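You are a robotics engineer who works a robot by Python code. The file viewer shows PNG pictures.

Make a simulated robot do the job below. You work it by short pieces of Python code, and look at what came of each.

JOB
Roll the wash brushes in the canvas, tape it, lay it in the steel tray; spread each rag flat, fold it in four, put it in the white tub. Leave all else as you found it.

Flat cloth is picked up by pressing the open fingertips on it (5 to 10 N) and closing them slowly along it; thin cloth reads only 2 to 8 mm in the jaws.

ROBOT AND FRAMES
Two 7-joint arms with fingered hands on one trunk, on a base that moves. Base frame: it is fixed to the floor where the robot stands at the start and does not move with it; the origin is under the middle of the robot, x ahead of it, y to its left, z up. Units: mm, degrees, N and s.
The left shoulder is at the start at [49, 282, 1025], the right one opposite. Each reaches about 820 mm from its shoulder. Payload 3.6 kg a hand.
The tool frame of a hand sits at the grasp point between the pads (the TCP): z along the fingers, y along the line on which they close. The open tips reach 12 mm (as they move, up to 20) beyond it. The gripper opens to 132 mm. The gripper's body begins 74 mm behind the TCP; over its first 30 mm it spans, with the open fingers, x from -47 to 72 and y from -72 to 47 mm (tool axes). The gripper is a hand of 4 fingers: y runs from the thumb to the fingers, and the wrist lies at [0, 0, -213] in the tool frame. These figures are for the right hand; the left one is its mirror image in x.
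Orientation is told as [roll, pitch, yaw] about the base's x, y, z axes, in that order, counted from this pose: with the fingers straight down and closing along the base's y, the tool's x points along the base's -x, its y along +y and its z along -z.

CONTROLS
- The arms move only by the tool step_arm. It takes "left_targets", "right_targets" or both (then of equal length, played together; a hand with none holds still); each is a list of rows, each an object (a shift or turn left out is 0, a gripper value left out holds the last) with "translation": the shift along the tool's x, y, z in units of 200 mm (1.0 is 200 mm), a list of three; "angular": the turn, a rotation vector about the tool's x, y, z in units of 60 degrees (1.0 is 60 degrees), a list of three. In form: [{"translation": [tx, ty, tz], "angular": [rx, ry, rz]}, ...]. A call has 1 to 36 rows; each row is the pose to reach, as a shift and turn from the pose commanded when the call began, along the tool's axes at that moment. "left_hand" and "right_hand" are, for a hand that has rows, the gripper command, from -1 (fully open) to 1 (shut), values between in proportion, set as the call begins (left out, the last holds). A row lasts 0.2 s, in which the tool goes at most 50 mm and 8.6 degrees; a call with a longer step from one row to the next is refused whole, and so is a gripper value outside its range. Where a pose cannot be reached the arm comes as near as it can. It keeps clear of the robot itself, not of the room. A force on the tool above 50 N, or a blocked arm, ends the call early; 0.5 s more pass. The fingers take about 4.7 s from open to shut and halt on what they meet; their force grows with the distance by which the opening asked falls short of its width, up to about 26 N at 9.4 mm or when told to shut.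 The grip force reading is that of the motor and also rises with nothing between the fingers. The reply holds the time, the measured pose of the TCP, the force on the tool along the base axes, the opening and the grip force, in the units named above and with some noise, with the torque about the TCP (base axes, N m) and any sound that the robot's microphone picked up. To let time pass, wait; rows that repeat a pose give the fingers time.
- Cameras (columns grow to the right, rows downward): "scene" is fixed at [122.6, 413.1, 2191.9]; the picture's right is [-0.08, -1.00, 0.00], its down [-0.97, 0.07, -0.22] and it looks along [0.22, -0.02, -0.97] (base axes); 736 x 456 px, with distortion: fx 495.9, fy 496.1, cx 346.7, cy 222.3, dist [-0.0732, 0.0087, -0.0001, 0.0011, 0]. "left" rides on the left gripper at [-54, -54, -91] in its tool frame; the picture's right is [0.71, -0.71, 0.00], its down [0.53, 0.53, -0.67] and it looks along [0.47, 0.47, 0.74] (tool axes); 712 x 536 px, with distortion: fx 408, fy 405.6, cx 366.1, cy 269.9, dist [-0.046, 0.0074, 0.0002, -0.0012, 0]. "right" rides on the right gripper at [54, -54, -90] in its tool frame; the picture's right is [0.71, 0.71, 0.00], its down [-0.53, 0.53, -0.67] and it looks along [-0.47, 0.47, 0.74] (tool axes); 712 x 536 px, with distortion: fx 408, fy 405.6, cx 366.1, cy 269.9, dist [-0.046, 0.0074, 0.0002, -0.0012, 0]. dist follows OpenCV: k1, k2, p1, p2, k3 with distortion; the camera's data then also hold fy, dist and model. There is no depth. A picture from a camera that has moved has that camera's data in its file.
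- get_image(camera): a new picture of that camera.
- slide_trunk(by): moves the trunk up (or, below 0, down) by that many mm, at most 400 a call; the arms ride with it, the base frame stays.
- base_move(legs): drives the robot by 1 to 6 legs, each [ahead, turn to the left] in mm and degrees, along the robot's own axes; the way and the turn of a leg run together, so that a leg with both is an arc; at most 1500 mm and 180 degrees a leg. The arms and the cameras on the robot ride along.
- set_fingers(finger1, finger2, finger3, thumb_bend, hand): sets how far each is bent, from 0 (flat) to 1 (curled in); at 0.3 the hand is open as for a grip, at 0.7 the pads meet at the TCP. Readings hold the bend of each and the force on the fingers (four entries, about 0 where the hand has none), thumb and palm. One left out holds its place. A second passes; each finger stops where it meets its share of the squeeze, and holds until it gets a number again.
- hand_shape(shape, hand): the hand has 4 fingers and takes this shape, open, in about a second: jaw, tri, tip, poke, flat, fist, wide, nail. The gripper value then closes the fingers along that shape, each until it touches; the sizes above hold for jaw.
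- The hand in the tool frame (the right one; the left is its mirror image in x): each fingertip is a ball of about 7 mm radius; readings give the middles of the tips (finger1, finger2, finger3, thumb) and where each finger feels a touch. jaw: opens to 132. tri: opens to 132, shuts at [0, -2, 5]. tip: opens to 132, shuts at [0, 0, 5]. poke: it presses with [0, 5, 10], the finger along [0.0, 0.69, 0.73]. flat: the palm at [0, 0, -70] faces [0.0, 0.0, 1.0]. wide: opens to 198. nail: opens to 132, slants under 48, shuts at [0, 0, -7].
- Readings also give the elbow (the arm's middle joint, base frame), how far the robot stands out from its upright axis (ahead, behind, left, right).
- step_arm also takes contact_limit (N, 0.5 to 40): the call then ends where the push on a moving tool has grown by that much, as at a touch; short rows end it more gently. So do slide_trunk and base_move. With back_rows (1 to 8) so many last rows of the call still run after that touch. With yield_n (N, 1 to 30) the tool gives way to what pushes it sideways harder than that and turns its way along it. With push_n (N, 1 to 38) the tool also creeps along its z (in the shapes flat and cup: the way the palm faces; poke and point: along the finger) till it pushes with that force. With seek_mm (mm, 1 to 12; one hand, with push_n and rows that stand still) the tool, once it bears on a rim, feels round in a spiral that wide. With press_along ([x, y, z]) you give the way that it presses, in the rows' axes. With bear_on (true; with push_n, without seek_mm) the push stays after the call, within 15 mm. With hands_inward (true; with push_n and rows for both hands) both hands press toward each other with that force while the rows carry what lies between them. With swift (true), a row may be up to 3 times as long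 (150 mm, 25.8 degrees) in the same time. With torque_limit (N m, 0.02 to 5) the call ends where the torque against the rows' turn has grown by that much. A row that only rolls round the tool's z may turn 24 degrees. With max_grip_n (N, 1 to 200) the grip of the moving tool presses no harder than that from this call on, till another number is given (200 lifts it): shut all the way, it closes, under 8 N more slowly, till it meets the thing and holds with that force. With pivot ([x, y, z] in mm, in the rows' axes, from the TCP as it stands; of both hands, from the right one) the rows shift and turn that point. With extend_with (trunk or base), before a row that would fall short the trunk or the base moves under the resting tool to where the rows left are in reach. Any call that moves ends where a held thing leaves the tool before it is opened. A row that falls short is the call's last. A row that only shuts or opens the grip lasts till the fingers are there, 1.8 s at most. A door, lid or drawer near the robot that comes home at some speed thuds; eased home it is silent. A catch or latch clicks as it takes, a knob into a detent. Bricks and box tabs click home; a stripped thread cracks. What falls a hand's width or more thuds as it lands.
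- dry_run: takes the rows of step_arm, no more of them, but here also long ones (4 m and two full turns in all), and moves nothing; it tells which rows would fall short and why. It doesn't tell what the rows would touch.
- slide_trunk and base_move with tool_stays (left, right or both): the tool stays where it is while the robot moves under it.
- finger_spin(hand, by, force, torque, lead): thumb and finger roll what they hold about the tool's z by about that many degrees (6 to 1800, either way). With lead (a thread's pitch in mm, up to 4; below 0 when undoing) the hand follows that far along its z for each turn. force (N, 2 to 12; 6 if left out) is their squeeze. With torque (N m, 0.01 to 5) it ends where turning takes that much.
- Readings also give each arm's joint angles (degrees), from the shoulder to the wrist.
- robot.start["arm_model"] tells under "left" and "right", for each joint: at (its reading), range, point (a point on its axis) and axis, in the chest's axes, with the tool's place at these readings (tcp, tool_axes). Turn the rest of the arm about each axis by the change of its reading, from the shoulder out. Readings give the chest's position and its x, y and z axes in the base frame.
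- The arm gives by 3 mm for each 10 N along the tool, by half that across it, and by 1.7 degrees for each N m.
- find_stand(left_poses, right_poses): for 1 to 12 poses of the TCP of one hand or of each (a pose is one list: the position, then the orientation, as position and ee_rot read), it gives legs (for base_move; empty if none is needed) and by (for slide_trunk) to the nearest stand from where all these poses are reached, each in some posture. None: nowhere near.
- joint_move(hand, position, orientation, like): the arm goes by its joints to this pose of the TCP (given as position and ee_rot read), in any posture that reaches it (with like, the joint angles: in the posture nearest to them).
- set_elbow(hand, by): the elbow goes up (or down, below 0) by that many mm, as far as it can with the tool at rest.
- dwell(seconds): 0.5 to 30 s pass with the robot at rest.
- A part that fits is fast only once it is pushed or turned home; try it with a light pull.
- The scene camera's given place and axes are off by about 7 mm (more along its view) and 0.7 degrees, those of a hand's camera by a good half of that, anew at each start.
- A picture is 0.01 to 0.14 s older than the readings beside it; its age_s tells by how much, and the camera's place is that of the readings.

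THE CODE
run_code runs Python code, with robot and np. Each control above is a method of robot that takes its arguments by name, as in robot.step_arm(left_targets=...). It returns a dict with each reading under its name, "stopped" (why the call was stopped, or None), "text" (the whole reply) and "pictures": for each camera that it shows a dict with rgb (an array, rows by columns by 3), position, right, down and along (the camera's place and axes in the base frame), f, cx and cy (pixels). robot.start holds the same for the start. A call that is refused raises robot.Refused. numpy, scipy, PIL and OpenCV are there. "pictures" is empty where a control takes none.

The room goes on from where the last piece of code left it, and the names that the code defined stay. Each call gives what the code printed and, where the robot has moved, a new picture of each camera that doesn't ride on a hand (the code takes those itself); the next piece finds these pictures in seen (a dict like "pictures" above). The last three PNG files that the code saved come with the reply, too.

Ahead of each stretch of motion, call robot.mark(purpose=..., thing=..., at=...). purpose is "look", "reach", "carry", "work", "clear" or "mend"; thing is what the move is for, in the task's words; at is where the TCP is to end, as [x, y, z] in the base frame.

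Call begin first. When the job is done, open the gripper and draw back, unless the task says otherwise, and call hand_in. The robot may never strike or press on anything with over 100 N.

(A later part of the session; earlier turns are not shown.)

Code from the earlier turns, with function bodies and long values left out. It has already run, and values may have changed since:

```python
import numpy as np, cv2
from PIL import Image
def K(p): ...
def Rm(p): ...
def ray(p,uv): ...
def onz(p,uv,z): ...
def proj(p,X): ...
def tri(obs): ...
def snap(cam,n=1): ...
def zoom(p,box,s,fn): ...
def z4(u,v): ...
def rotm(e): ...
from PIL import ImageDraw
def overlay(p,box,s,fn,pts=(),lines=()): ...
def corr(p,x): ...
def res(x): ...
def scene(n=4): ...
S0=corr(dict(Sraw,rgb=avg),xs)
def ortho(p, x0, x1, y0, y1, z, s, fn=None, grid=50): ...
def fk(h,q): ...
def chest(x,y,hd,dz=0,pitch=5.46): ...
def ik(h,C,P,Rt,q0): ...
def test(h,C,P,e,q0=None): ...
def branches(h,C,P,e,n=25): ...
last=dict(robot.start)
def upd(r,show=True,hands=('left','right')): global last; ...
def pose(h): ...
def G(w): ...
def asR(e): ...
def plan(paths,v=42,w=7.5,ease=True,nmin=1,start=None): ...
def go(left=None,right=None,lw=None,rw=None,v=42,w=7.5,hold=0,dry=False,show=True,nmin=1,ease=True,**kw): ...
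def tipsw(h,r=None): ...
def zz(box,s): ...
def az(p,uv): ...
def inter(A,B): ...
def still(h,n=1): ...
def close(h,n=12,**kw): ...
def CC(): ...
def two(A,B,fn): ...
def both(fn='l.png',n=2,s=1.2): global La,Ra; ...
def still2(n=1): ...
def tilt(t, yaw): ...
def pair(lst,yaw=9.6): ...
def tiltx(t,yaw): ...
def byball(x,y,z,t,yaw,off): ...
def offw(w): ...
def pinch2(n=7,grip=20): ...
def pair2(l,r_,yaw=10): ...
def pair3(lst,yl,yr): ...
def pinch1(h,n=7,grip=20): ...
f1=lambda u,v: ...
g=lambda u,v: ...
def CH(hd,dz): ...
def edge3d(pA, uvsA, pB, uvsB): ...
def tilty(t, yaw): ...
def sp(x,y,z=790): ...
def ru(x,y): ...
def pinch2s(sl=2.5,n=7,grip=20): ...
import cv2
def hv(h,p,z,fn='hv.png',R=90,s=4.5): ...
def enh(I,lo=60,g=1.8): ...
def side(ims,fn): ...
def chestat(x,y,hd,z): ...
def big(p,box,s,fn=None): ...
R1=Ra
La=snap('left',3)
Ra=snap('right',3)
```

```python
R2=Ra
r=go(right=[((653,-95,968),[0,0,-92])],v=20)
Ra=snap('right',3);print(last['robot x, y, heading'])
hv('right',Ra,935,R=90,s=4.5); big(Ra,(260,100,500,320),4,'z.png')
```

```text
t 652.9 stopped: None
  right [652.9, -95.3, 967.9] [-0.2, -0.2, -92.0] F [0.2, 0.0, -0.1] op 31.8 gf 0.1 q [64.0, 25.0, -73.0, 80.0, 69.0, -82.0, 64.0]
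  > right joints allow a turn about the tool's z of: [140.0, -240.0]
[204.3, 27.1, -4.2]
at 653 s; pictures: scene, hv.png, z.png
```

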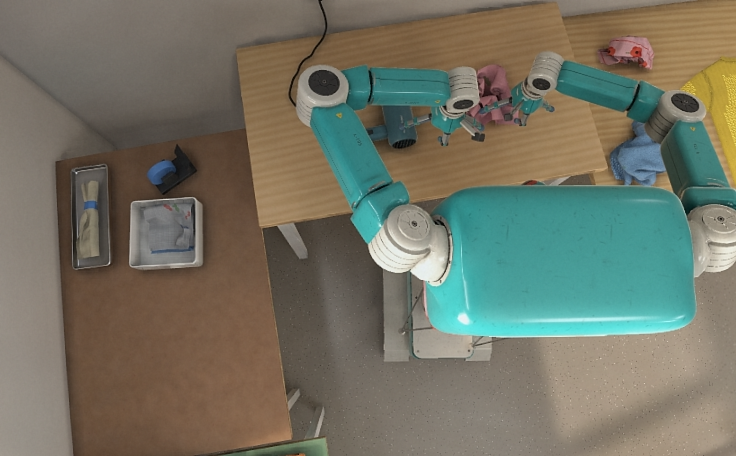

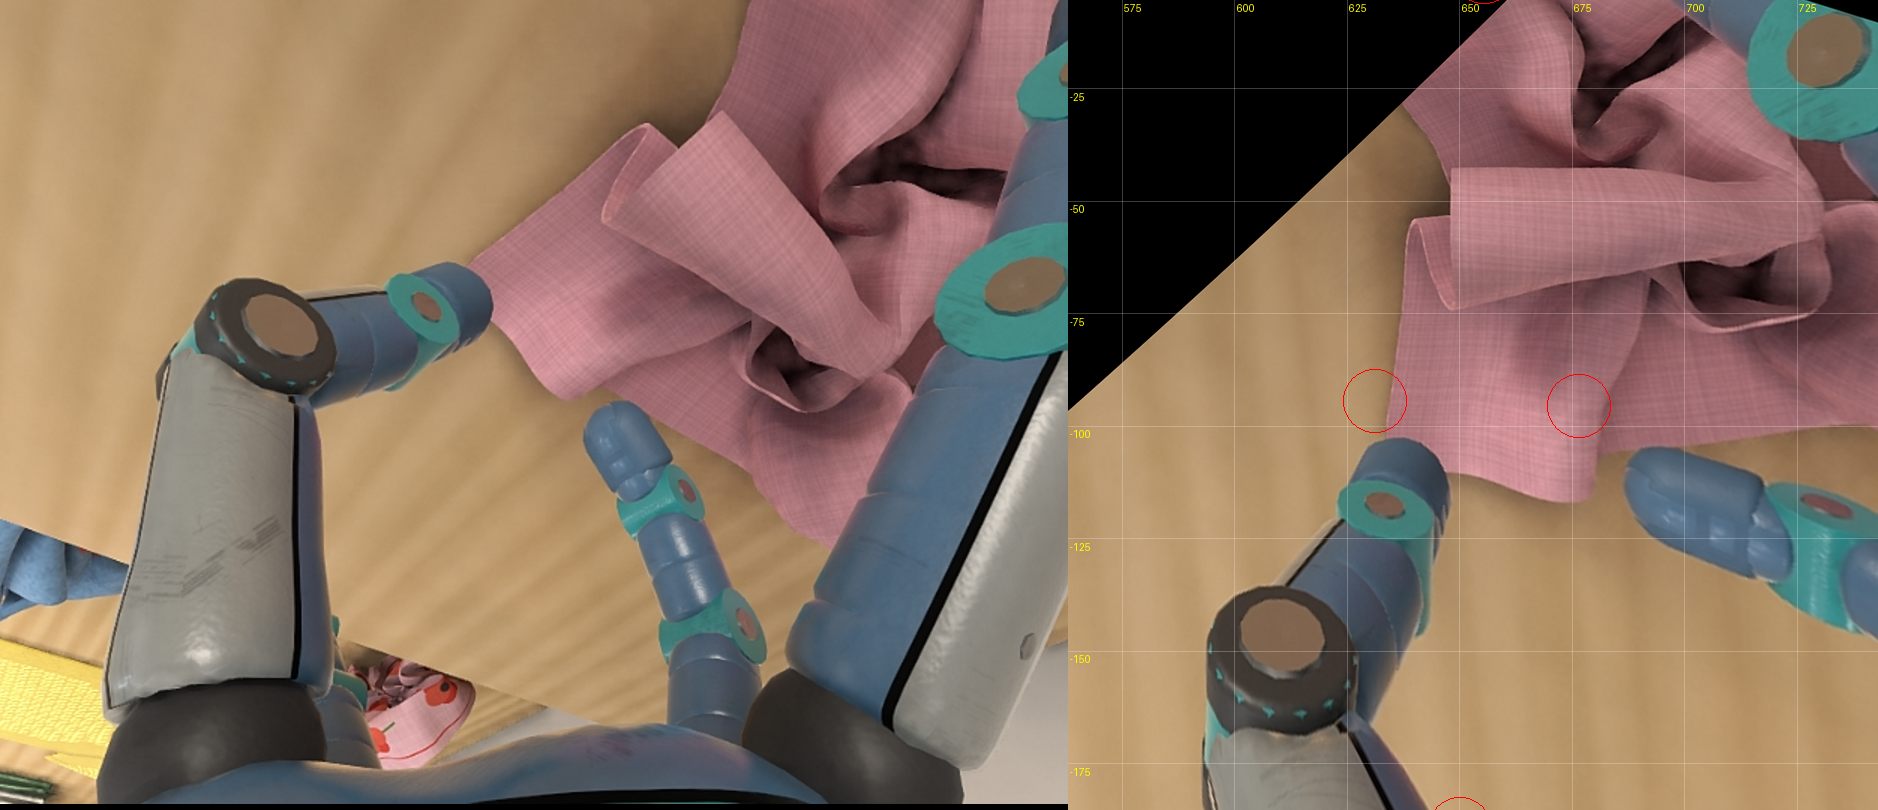

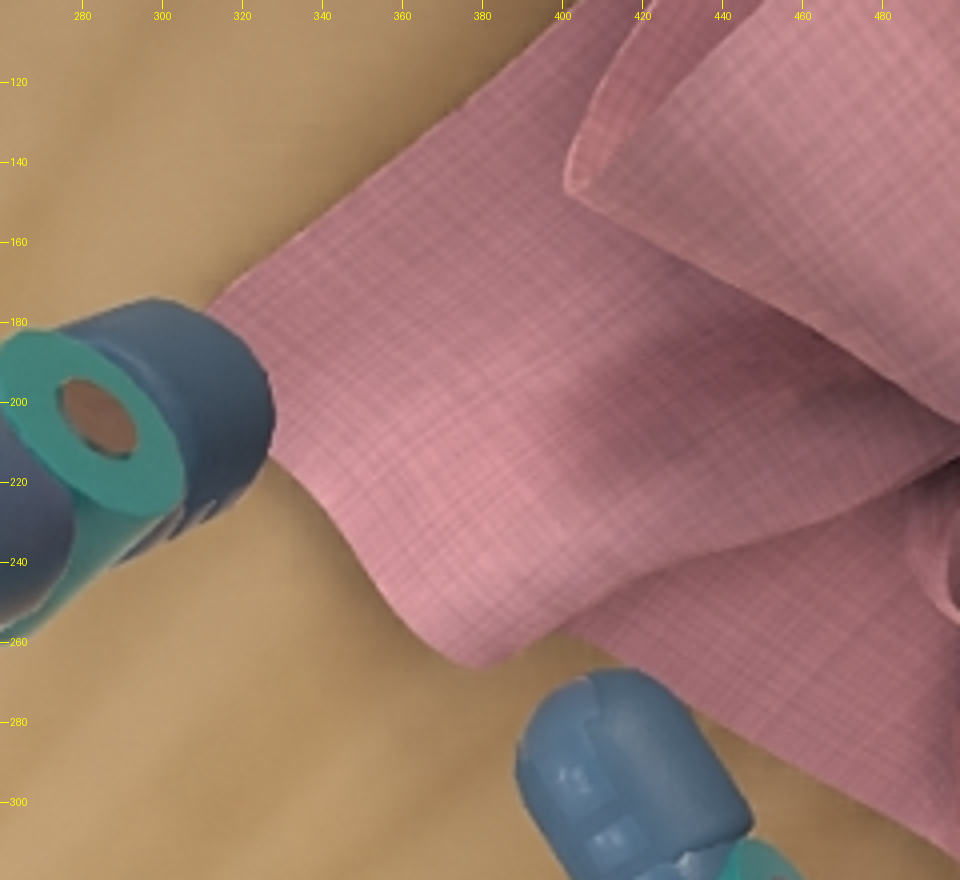

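```python
def ncc_z(p1,p2,x,y,zs,R=7,s=4):
    out=[]
    for z in zs:
        a=np.array(ortho(p1,x-R,x+R,y-R,y+R,z,s,grid=0)).astype(float)[...,1]; b=np.array(ortho(p2,x-R,x+R,y-R,y+R,z,s,grid=0)).astype(float)[...,1]
        a=cv2.GaussianBlur(a,(0,0),1)-cv2.GaussianBlur(a,(0,0),6); b=cv2.GaussianBlur(b,(0,0),1)-cv2.GaussianBlur(b,(0,0),6)
        out.append((a*b).sum()/np.sqrt((a*a).sum()*(b*b).sum()+1e-9))
    i=int(np.argmax(out)); return zs[i],round(out[i],2)
zs=np.arange(905,975,1.)
for xy in((642,-90),(650,-95),(660,-95),(668,-100),(700,-95),(715,-92),(636,-80)): print(xy,ncc_z(R2,Ra,*xy,zs))
print(tri([(R2,(412,117)),(Ra,(402,147))]))
```

```text
(642, -90) (np.float64(905.0), np.float64(0.8))
(650, -95) (np.float64(905.0), np.float64(0.79))
(660, -95) (np.float64(906.0), np.float64(0.91))
(668, -100) (np.float64(908.0), np.float64(0.78))
(700, -95) (np.float64(922.0), np.float64(0.61))
(715, -92) (np.float64(910.0), np.float64(0.75))
(636, -80) (np.float64(912.0), np.float64(0.72))
(array([649.3, -74.4, 932.5]), [0.3, 0.3])
at 653 s; pictures: none, as the robot has not moved
```

```python
zs=np.arange(880,950,1.)
for xy in((652,-100),(655,-110),(665,-105),(672,-112),(680,-112),(688,-112),(715,-105),(730,-100),(648,-90)): print(xy,ncc_z(R2,Ra,*xy,zs))
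print(np.round(onz(R2,(314.5,160.5),905)),np.round(onz(R1,(458,77.5),905)),np.round(onz(S0,(519,123.5),903)))
hv('right',R2,905,R=90,s=4.5)
```

```text
(652, -100) (np.float64(906.0), np.float64(0.9))
(655, -110) (np.float64(906.0), np.float64(0.91))
(665, -105) (np.float64(908.0), np.float64(0.81))
(672, -112) (np.float64(924.0), np.float64(0.66))
(680, -112) (np.float64(927.0), np.float64(0.77))
(688, -112) (np.float64(924.0), np.float64(0.71))
(715, -105) (np.float64(907.0), np.float64(0.9))
(730, -100) (np.float64(907.0), np.float64(0.92))
(648, -90) (np.float64(903.0), np.float64(0.84))
[ 641. -127.  905.] [ 647. -113.  905.] [ 638. -127.  903.]
at 653 s; pictures: hv.png
```

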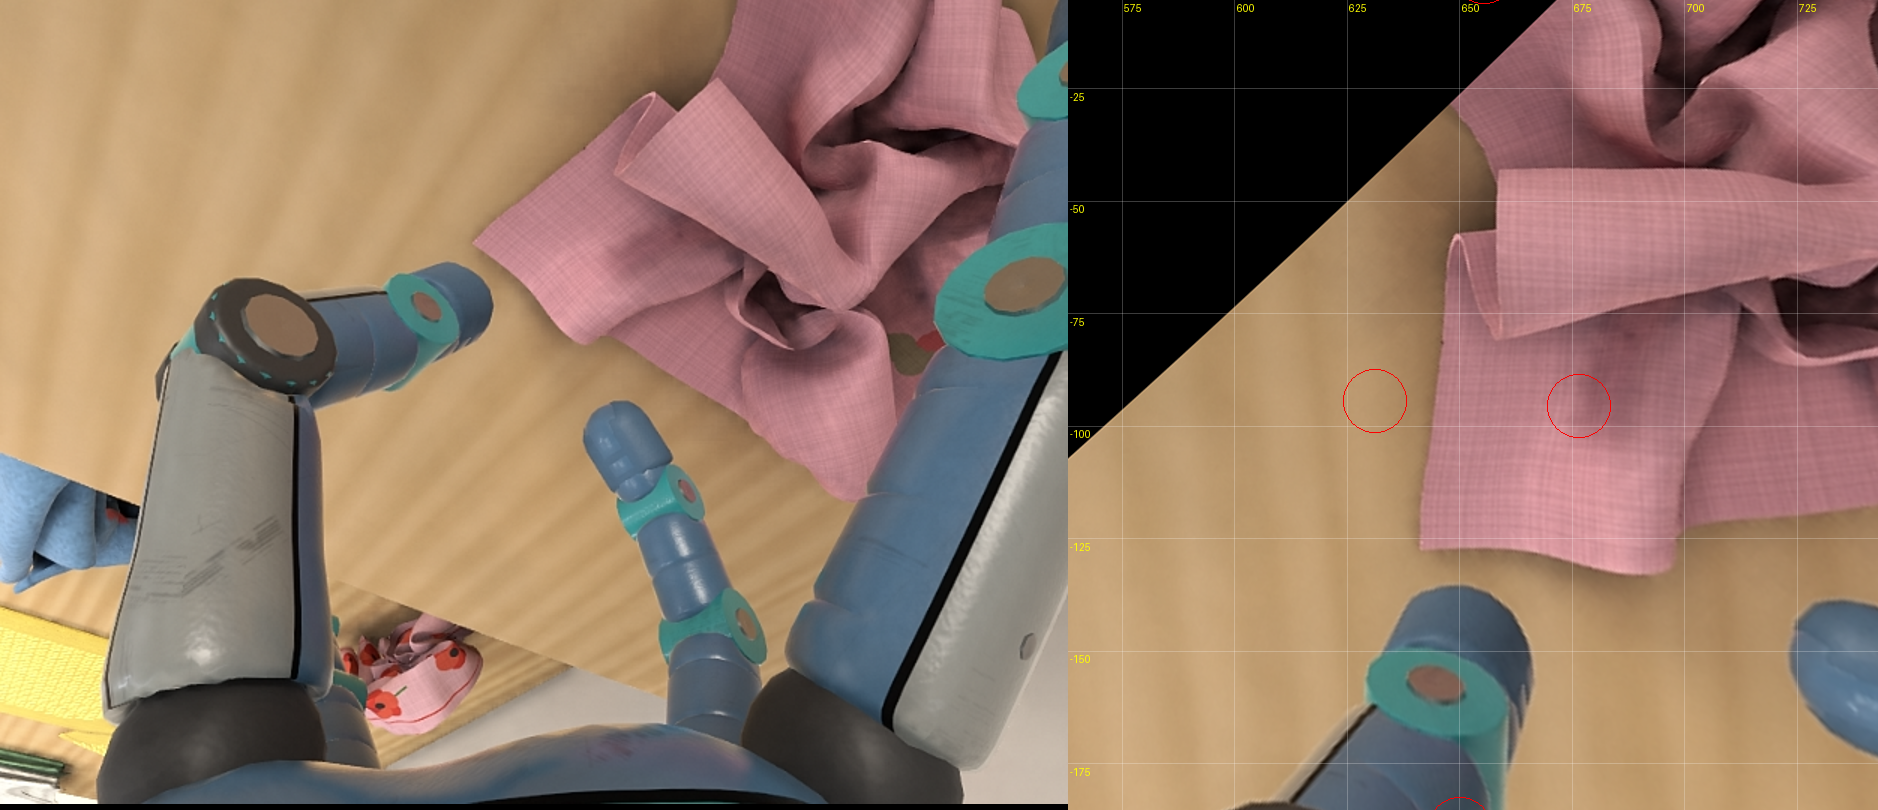

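```python
r=go(right=[((652,-109,940),[0,0,-92])],rw=24,v=20,nmin=3,show=False)
r=go(right=[((658,-109,924),[0,0,-92]),((658,-109,910),[0,0,-92])],v=8,ease=False,contact_limit=3)
Ra=snap('right',2); hv('right',Ra,906,R=90,s=4.5)
```

```text
t 655.7 stopped: stopped in row 4 (right hand): the force on the tool changed by as much as was asked; the commanded pose now lies on the row's line, as far along as the tool got
  right [658.0, -109.4, 918.6] [0.1, -0.1, -92.1] F [0.2, -0.1, 0.9] op 22.8 gf 0.0 q [60.0, 24.0, -75.0, 74.0, 66.0, -76.0, 60.0]
  > right joints allow a turn about the tool's z of: [150.0, -230.0]
  > stopped in row 4 (right hand): the force on the tool changed by as much as was asked; the commanded pose now lies on the row's line, as far along as the tool got
at 656 s; pictures: scene, hv.png
```

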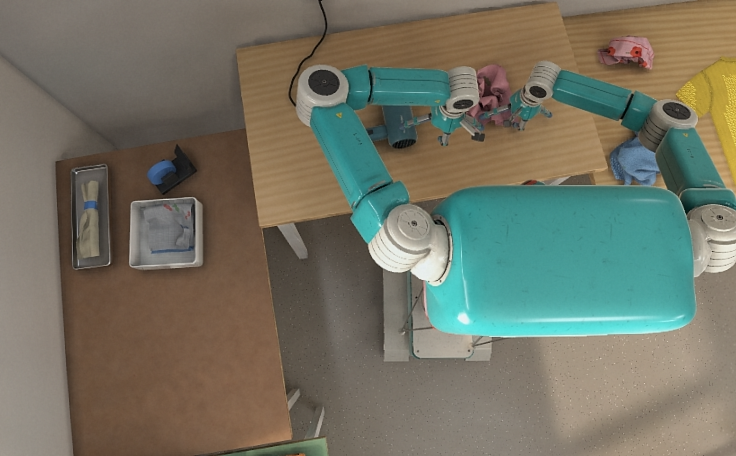

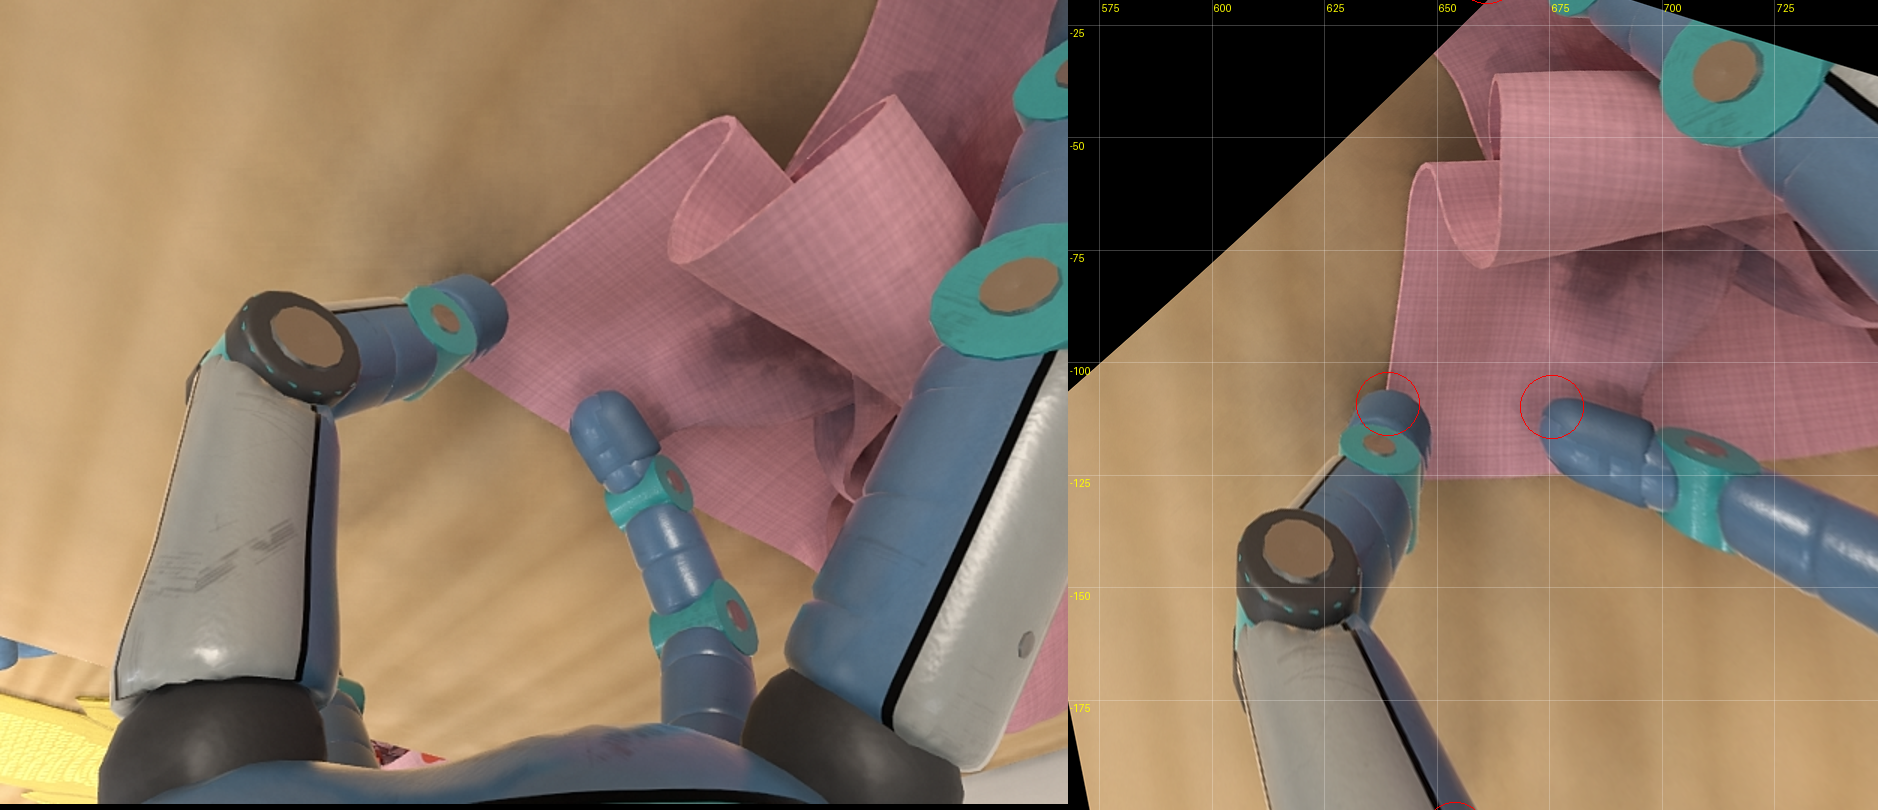

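```python
robot.mark(purpose='work',thing='pink rag',at=[620,-185,955])
pinch1('right',n=7)
r=go(right=[((655,-113,945),[0,0,-92]),((622,-185,955),[0,0,-92])],v=22)
both('b.png',s=1.25)
S=scene(4); ortho(S,500,860,-260,140,910,2.4,'s.png')
```

```text
t 659.0 stopped: None
  right [658.4, -108.7, 918.2] [0.3, 0.0, -92.1] F [0.3, 0.5, 6.3] op 0.0 gf 20.1 q [60.0, 23.0, -75.0, 74.0, 66.0, -76.0, 60.0]
  > right joints allow a turn about the tool's z of: [150.0, -230.0]
t 660.8 stopped: None
  right [622.0, -185.6, 951.2] [-0.2, 0.0, -92.1] F [0.4, 0.2, -0.2] op 0.0 gf 20.0 q [56.0, 40.0, -72.0, 94.0, 66.0, -79.0, 62.0]
  > right joints allow a turn about the tool's z of: [160.0, -240.0]
at 661 s; pictures: scene, b.png, s.png
```

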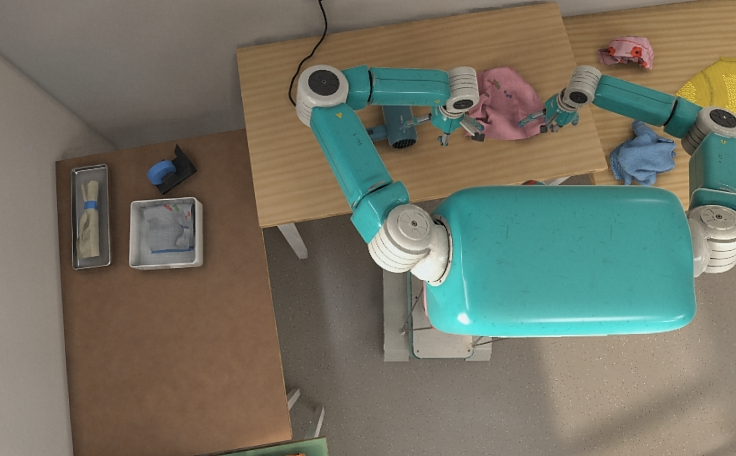

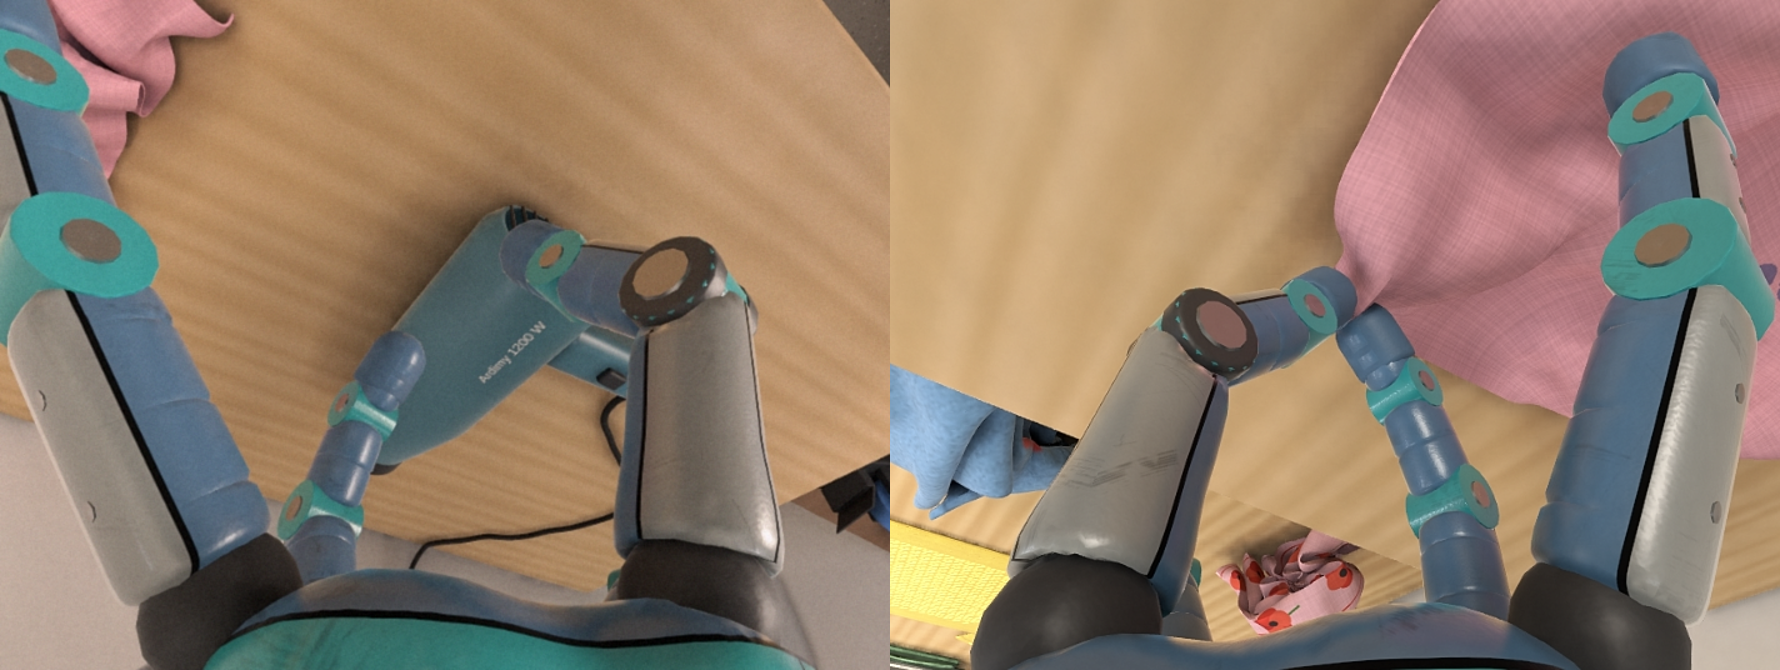

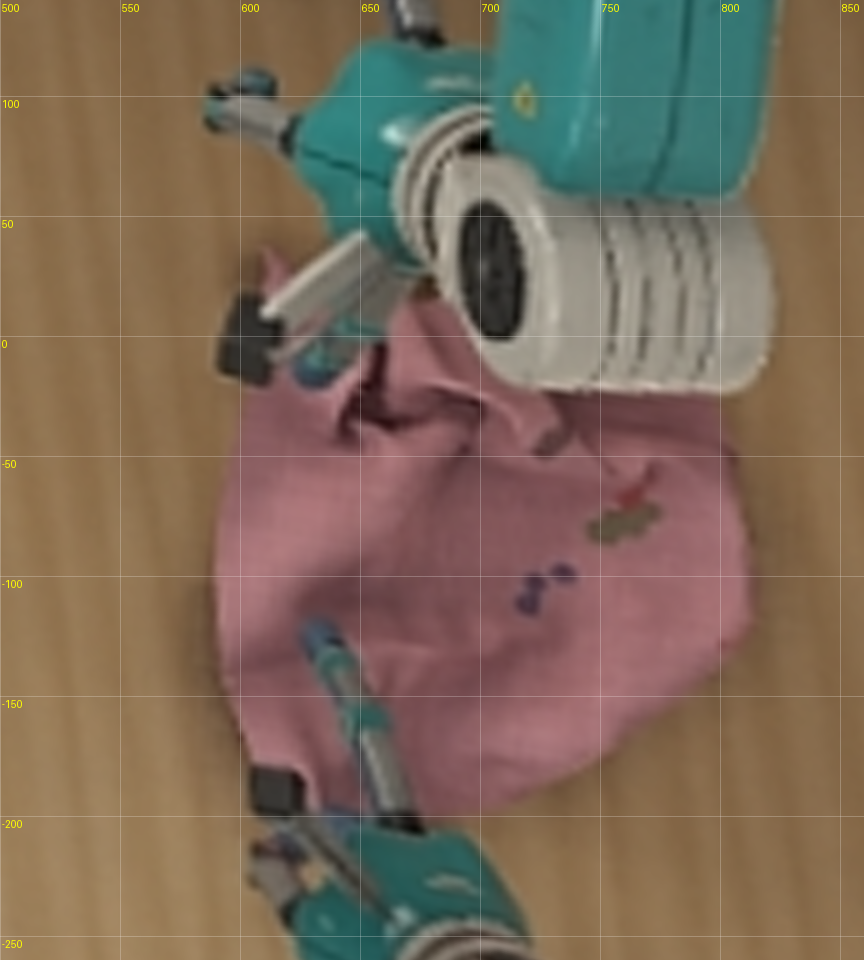

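```python
L2=La
robot.mark(purpose='reach',thing='pink rag',at=[620,20,915])
r=go(left=[((595,55,1035),[0,0,-94]),((610,28,975),[0,0,-92])],lw=26,v=32)
La=snap('left',3); hv('left',La,908,R=90,s=4.5)
print(np.round(onz(L2,(232/1.25,13/1.25),915)))
```

```text
t 662.5 stopped: None
  left [610.4, 28.3, 974.9] [0.2, 0.0, -92.2] F [-0.6, 0.6, 0.4] op 26.9 gf 0.1 q [72.0, 22.0, -85.0, 88.0, -106.0, 76.0, -96.0]
  > left joints allow a turn about the tool's z of: [70.0, -300.0]
[600.  41. 915.]
at 662 s; pictures: scene, hv.png
```

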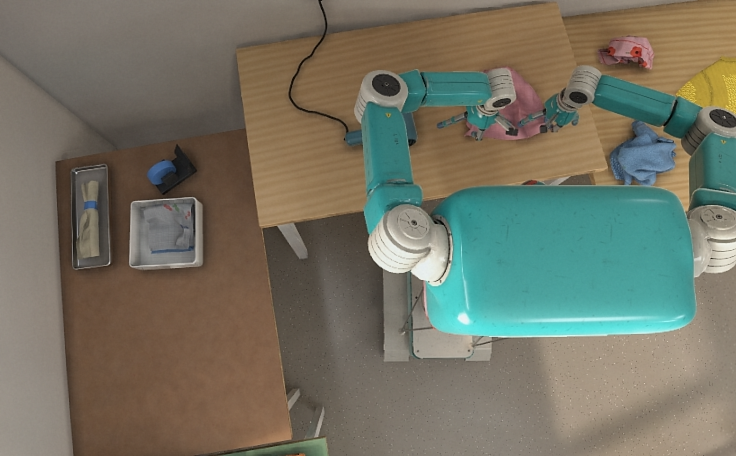

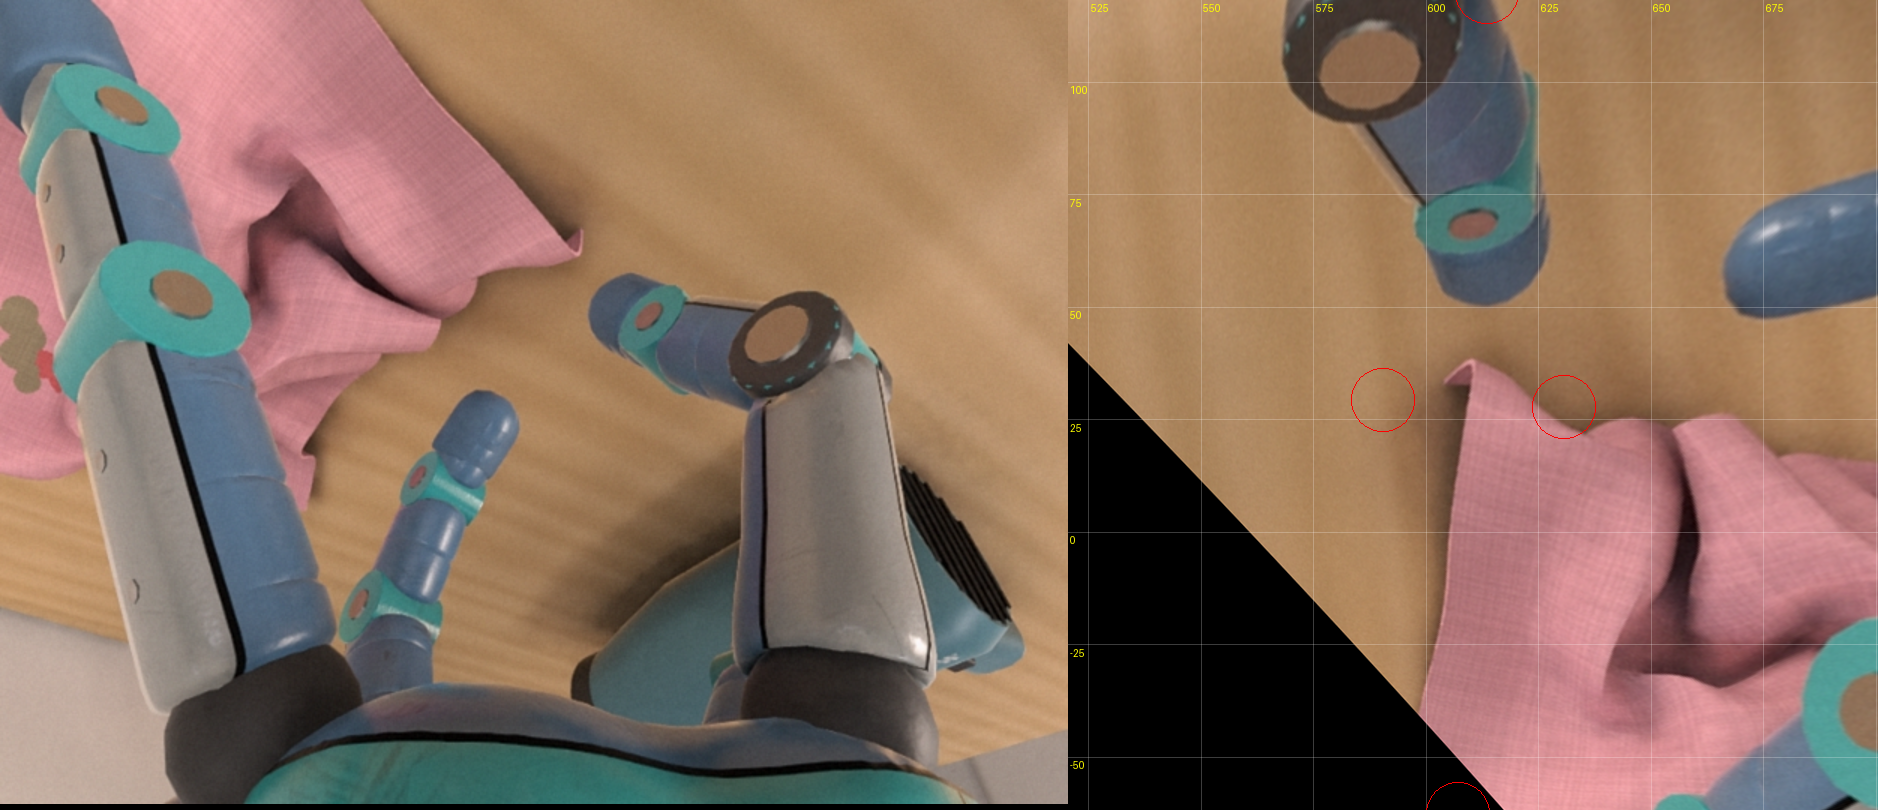

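```python
r=go(left=[((616,13,945),[0,0,-92]),((616,11,922),[0,0,-92])],v=20,show=False)
r=go(left=[((616,11,906),[0,0,-92])],v=8,ease=False,contact_limit=3)
La=snap('left',2); hv('left',La,903,R=90,s=4.5)
```

```text
t 665.0 stopped: stopped in row 3 (left hand): the force on the tool changed by as much as was asked; the commanded pose now lies on the row's line, as far along as the tool got
  left [616.2, 10.9, 912.9] [0.0, -0.1, -91.9] F [-0.1, 0.1, 2.1] op 26.9 gf 0.0 q [68.0, 15.0, -88.0, 75.0, -109.0, 70.0, -100.0]
  > left joints allow a turn about the tool's z of: [70.0, -300.0]
  > stopped in row 3 (left hand): the force on the tool changed by as much as was asked; the commanded pose now lies on the row's line, as far along as the tool got
at 665 s; pictures: scene, hv.png
```

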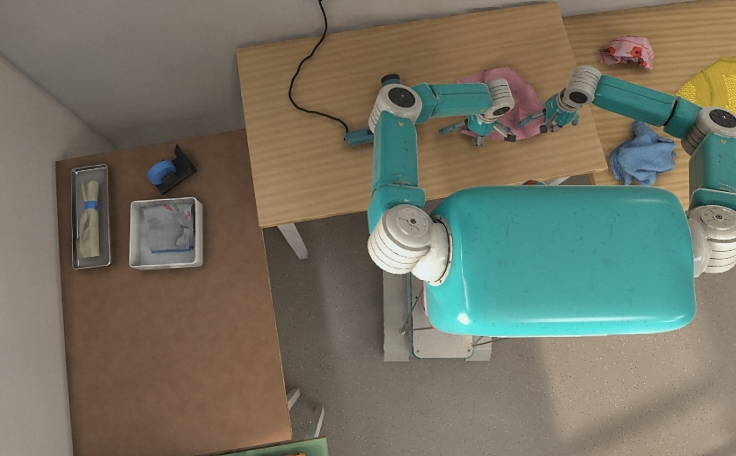

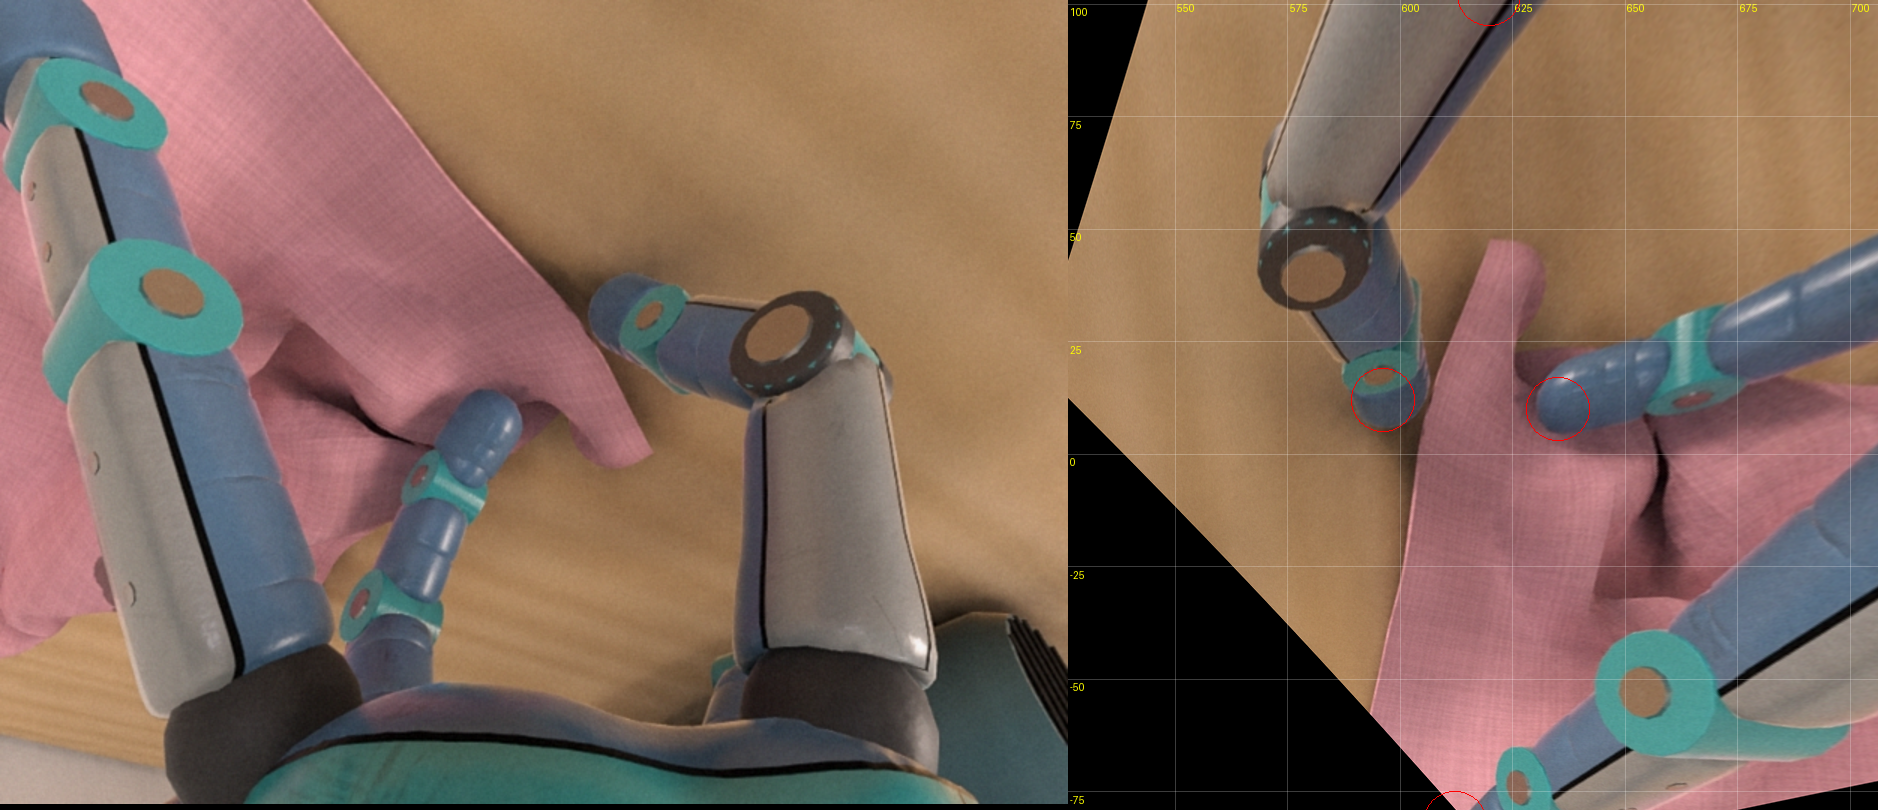

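```python
robot.mark(purpose='carry',thing='pink rag',at=[600,20,1000])
r=upd(robot.step_arm(**still('left',4),push_n=3,left_hand=1,max_grip_n=20),hands=('left',))
r=go(left=[((614,13,945),[0,0,-92]),((605,22,1000),[0,0,-93])],right=[((618,-186,965),[0,0,-92]),((596,-186,1004),[0,0,-93])],v=22)
both('b.png',s=1.25)
S=scene(4); ortho(S,500,860,-260,140,930,2.4,'s.png')
```

```text
t 667.8 stopped: None
  left [616.0, 10.3, 914.3] [0.0, 0.0, -91.9] F [-0.8, 1.0, 1.7] op 0.0 gf 20.2 q [68.0, 15.0, -88.0, 75.0, -108.0, 70.0, -100.0]
  > left joints allow a turn about the tool's z of: [70.0, -300.0]
t 669.3 stopped: None
  left [605.3, 22.6, 999.3] [0.1, -0.1, -93.0] F [-0.6, 0.2, 0.2] op 0.0 gf 19.8 q [74.0, 23.0, -84.0, 91.0, -104.0, 77.0, -95.0]
  right [595.9, -185.6, 1004.1] [-0.2, 0.0, -92.9] F [0.3, 0.4, 0.1] op 0.0 gf 19.8 q [58.0, 45.0, -69.0, 106.0, 70.0, -85.0, 69.0]
  > left joints allow a turn about the tool's z of: [70.0, -290.0]
  > right joints allow a turn about the tool's z of: [120.0, -240.0]
at 669 s; pictures: scene, b.png, s.png
```

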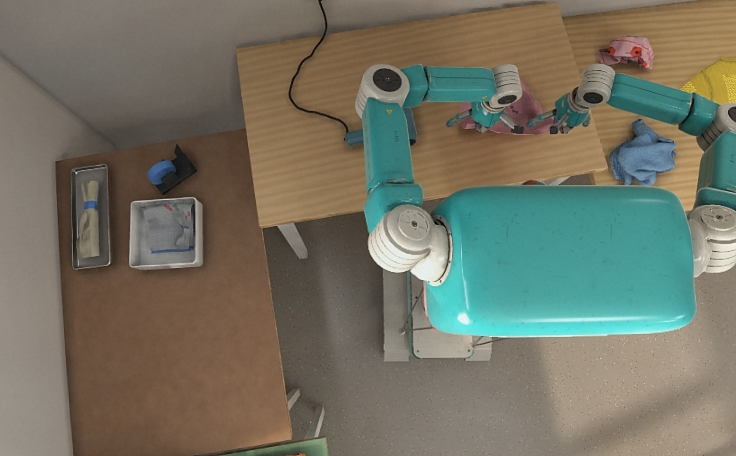

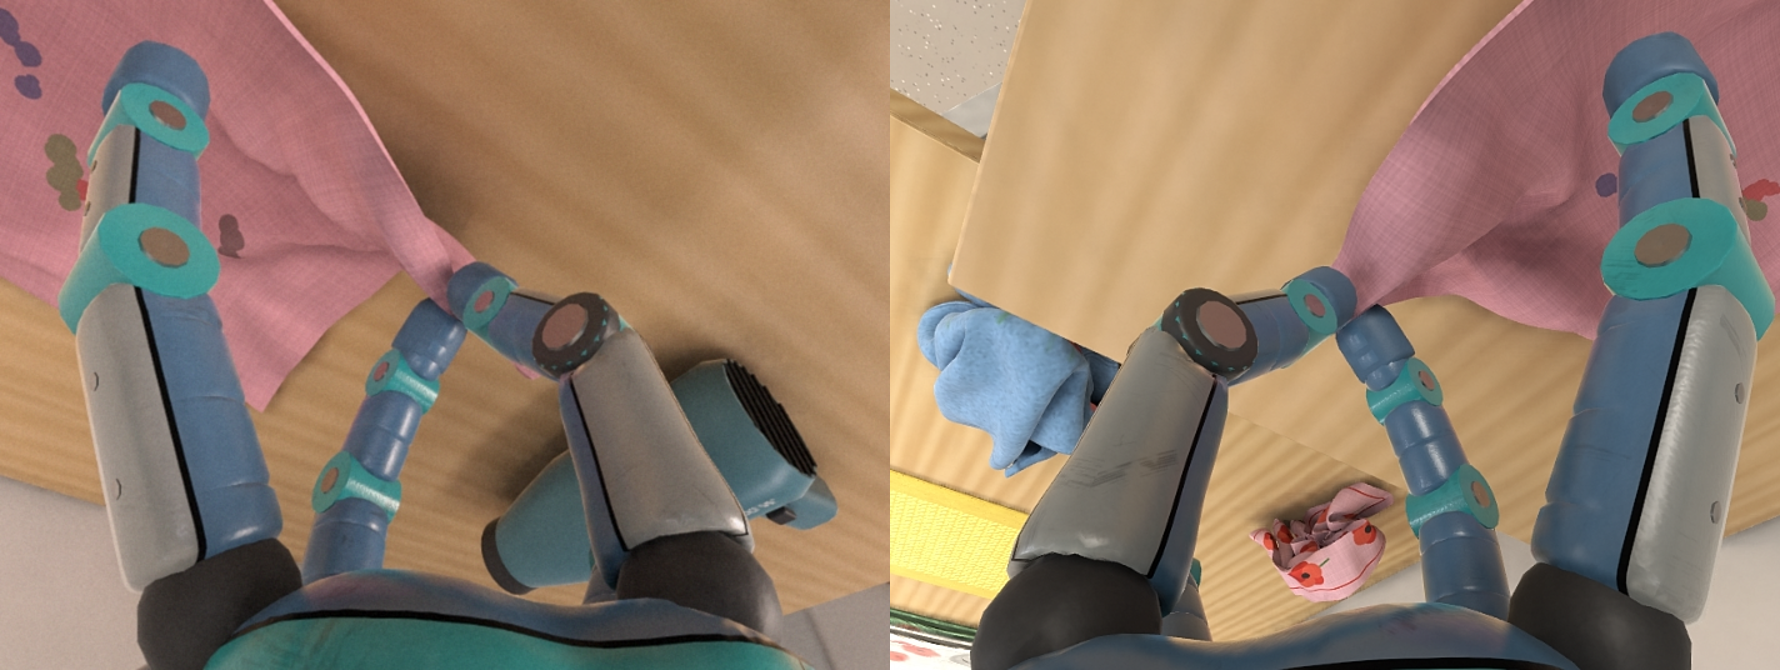

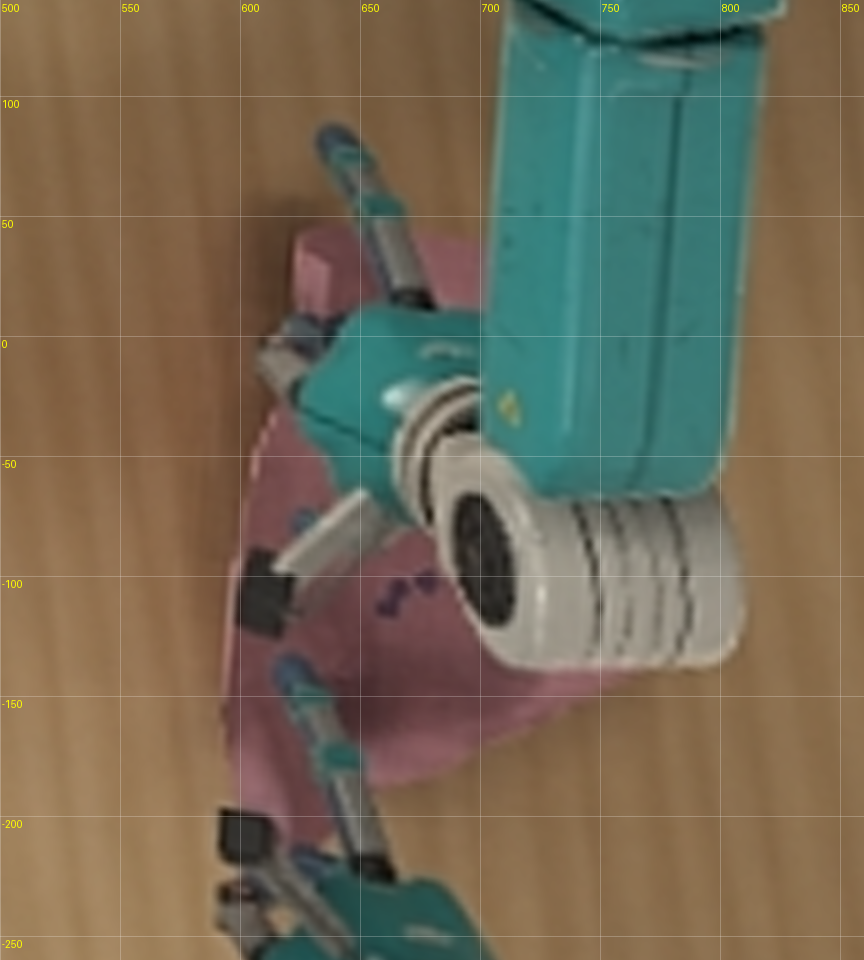

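```python
robot.mark(purpose='carry',thing='pink rag',at=[561,107,1195])
r=go(left=[((598,55,1100),[0,0,-94]),((561,107,1195),[0,0,-94])],right=[((584,-156,1104),[0,0,-94]),((545,-104,1199),[0,0,-94])],v=30)
both('b.png',s=1.25)
S=scene(4); big(S,(400,40,620,220),5,'s.png')
```

```text
t 672.0 stopped: None
  left [562.0, 106.8, 1195.1] [-0.1, 0.2, -93.7] F [-0.4, 0.4, -0.3] op 0.0 gf 20.2 q [88.0, 46.0, -69.0, 118.0, -82.0, 92.0, -88.0]
  right [544.2, -104.7, 1198.5] [0.2, 0.0, -94.1] F [0.4, 0.2, -0.1] op 0.0 gf 20.1 q [81.0, 42.0, -60.0, 118.0, 94.0, -100.0, 92.0]
  > left joints allow a turn about the tool's z of: [80.0, -260.0]
  > right joints allow a turn about the tool's z of: [80.0, -260.0]
at 673 s; pictures: scene, b.png, s.png
```

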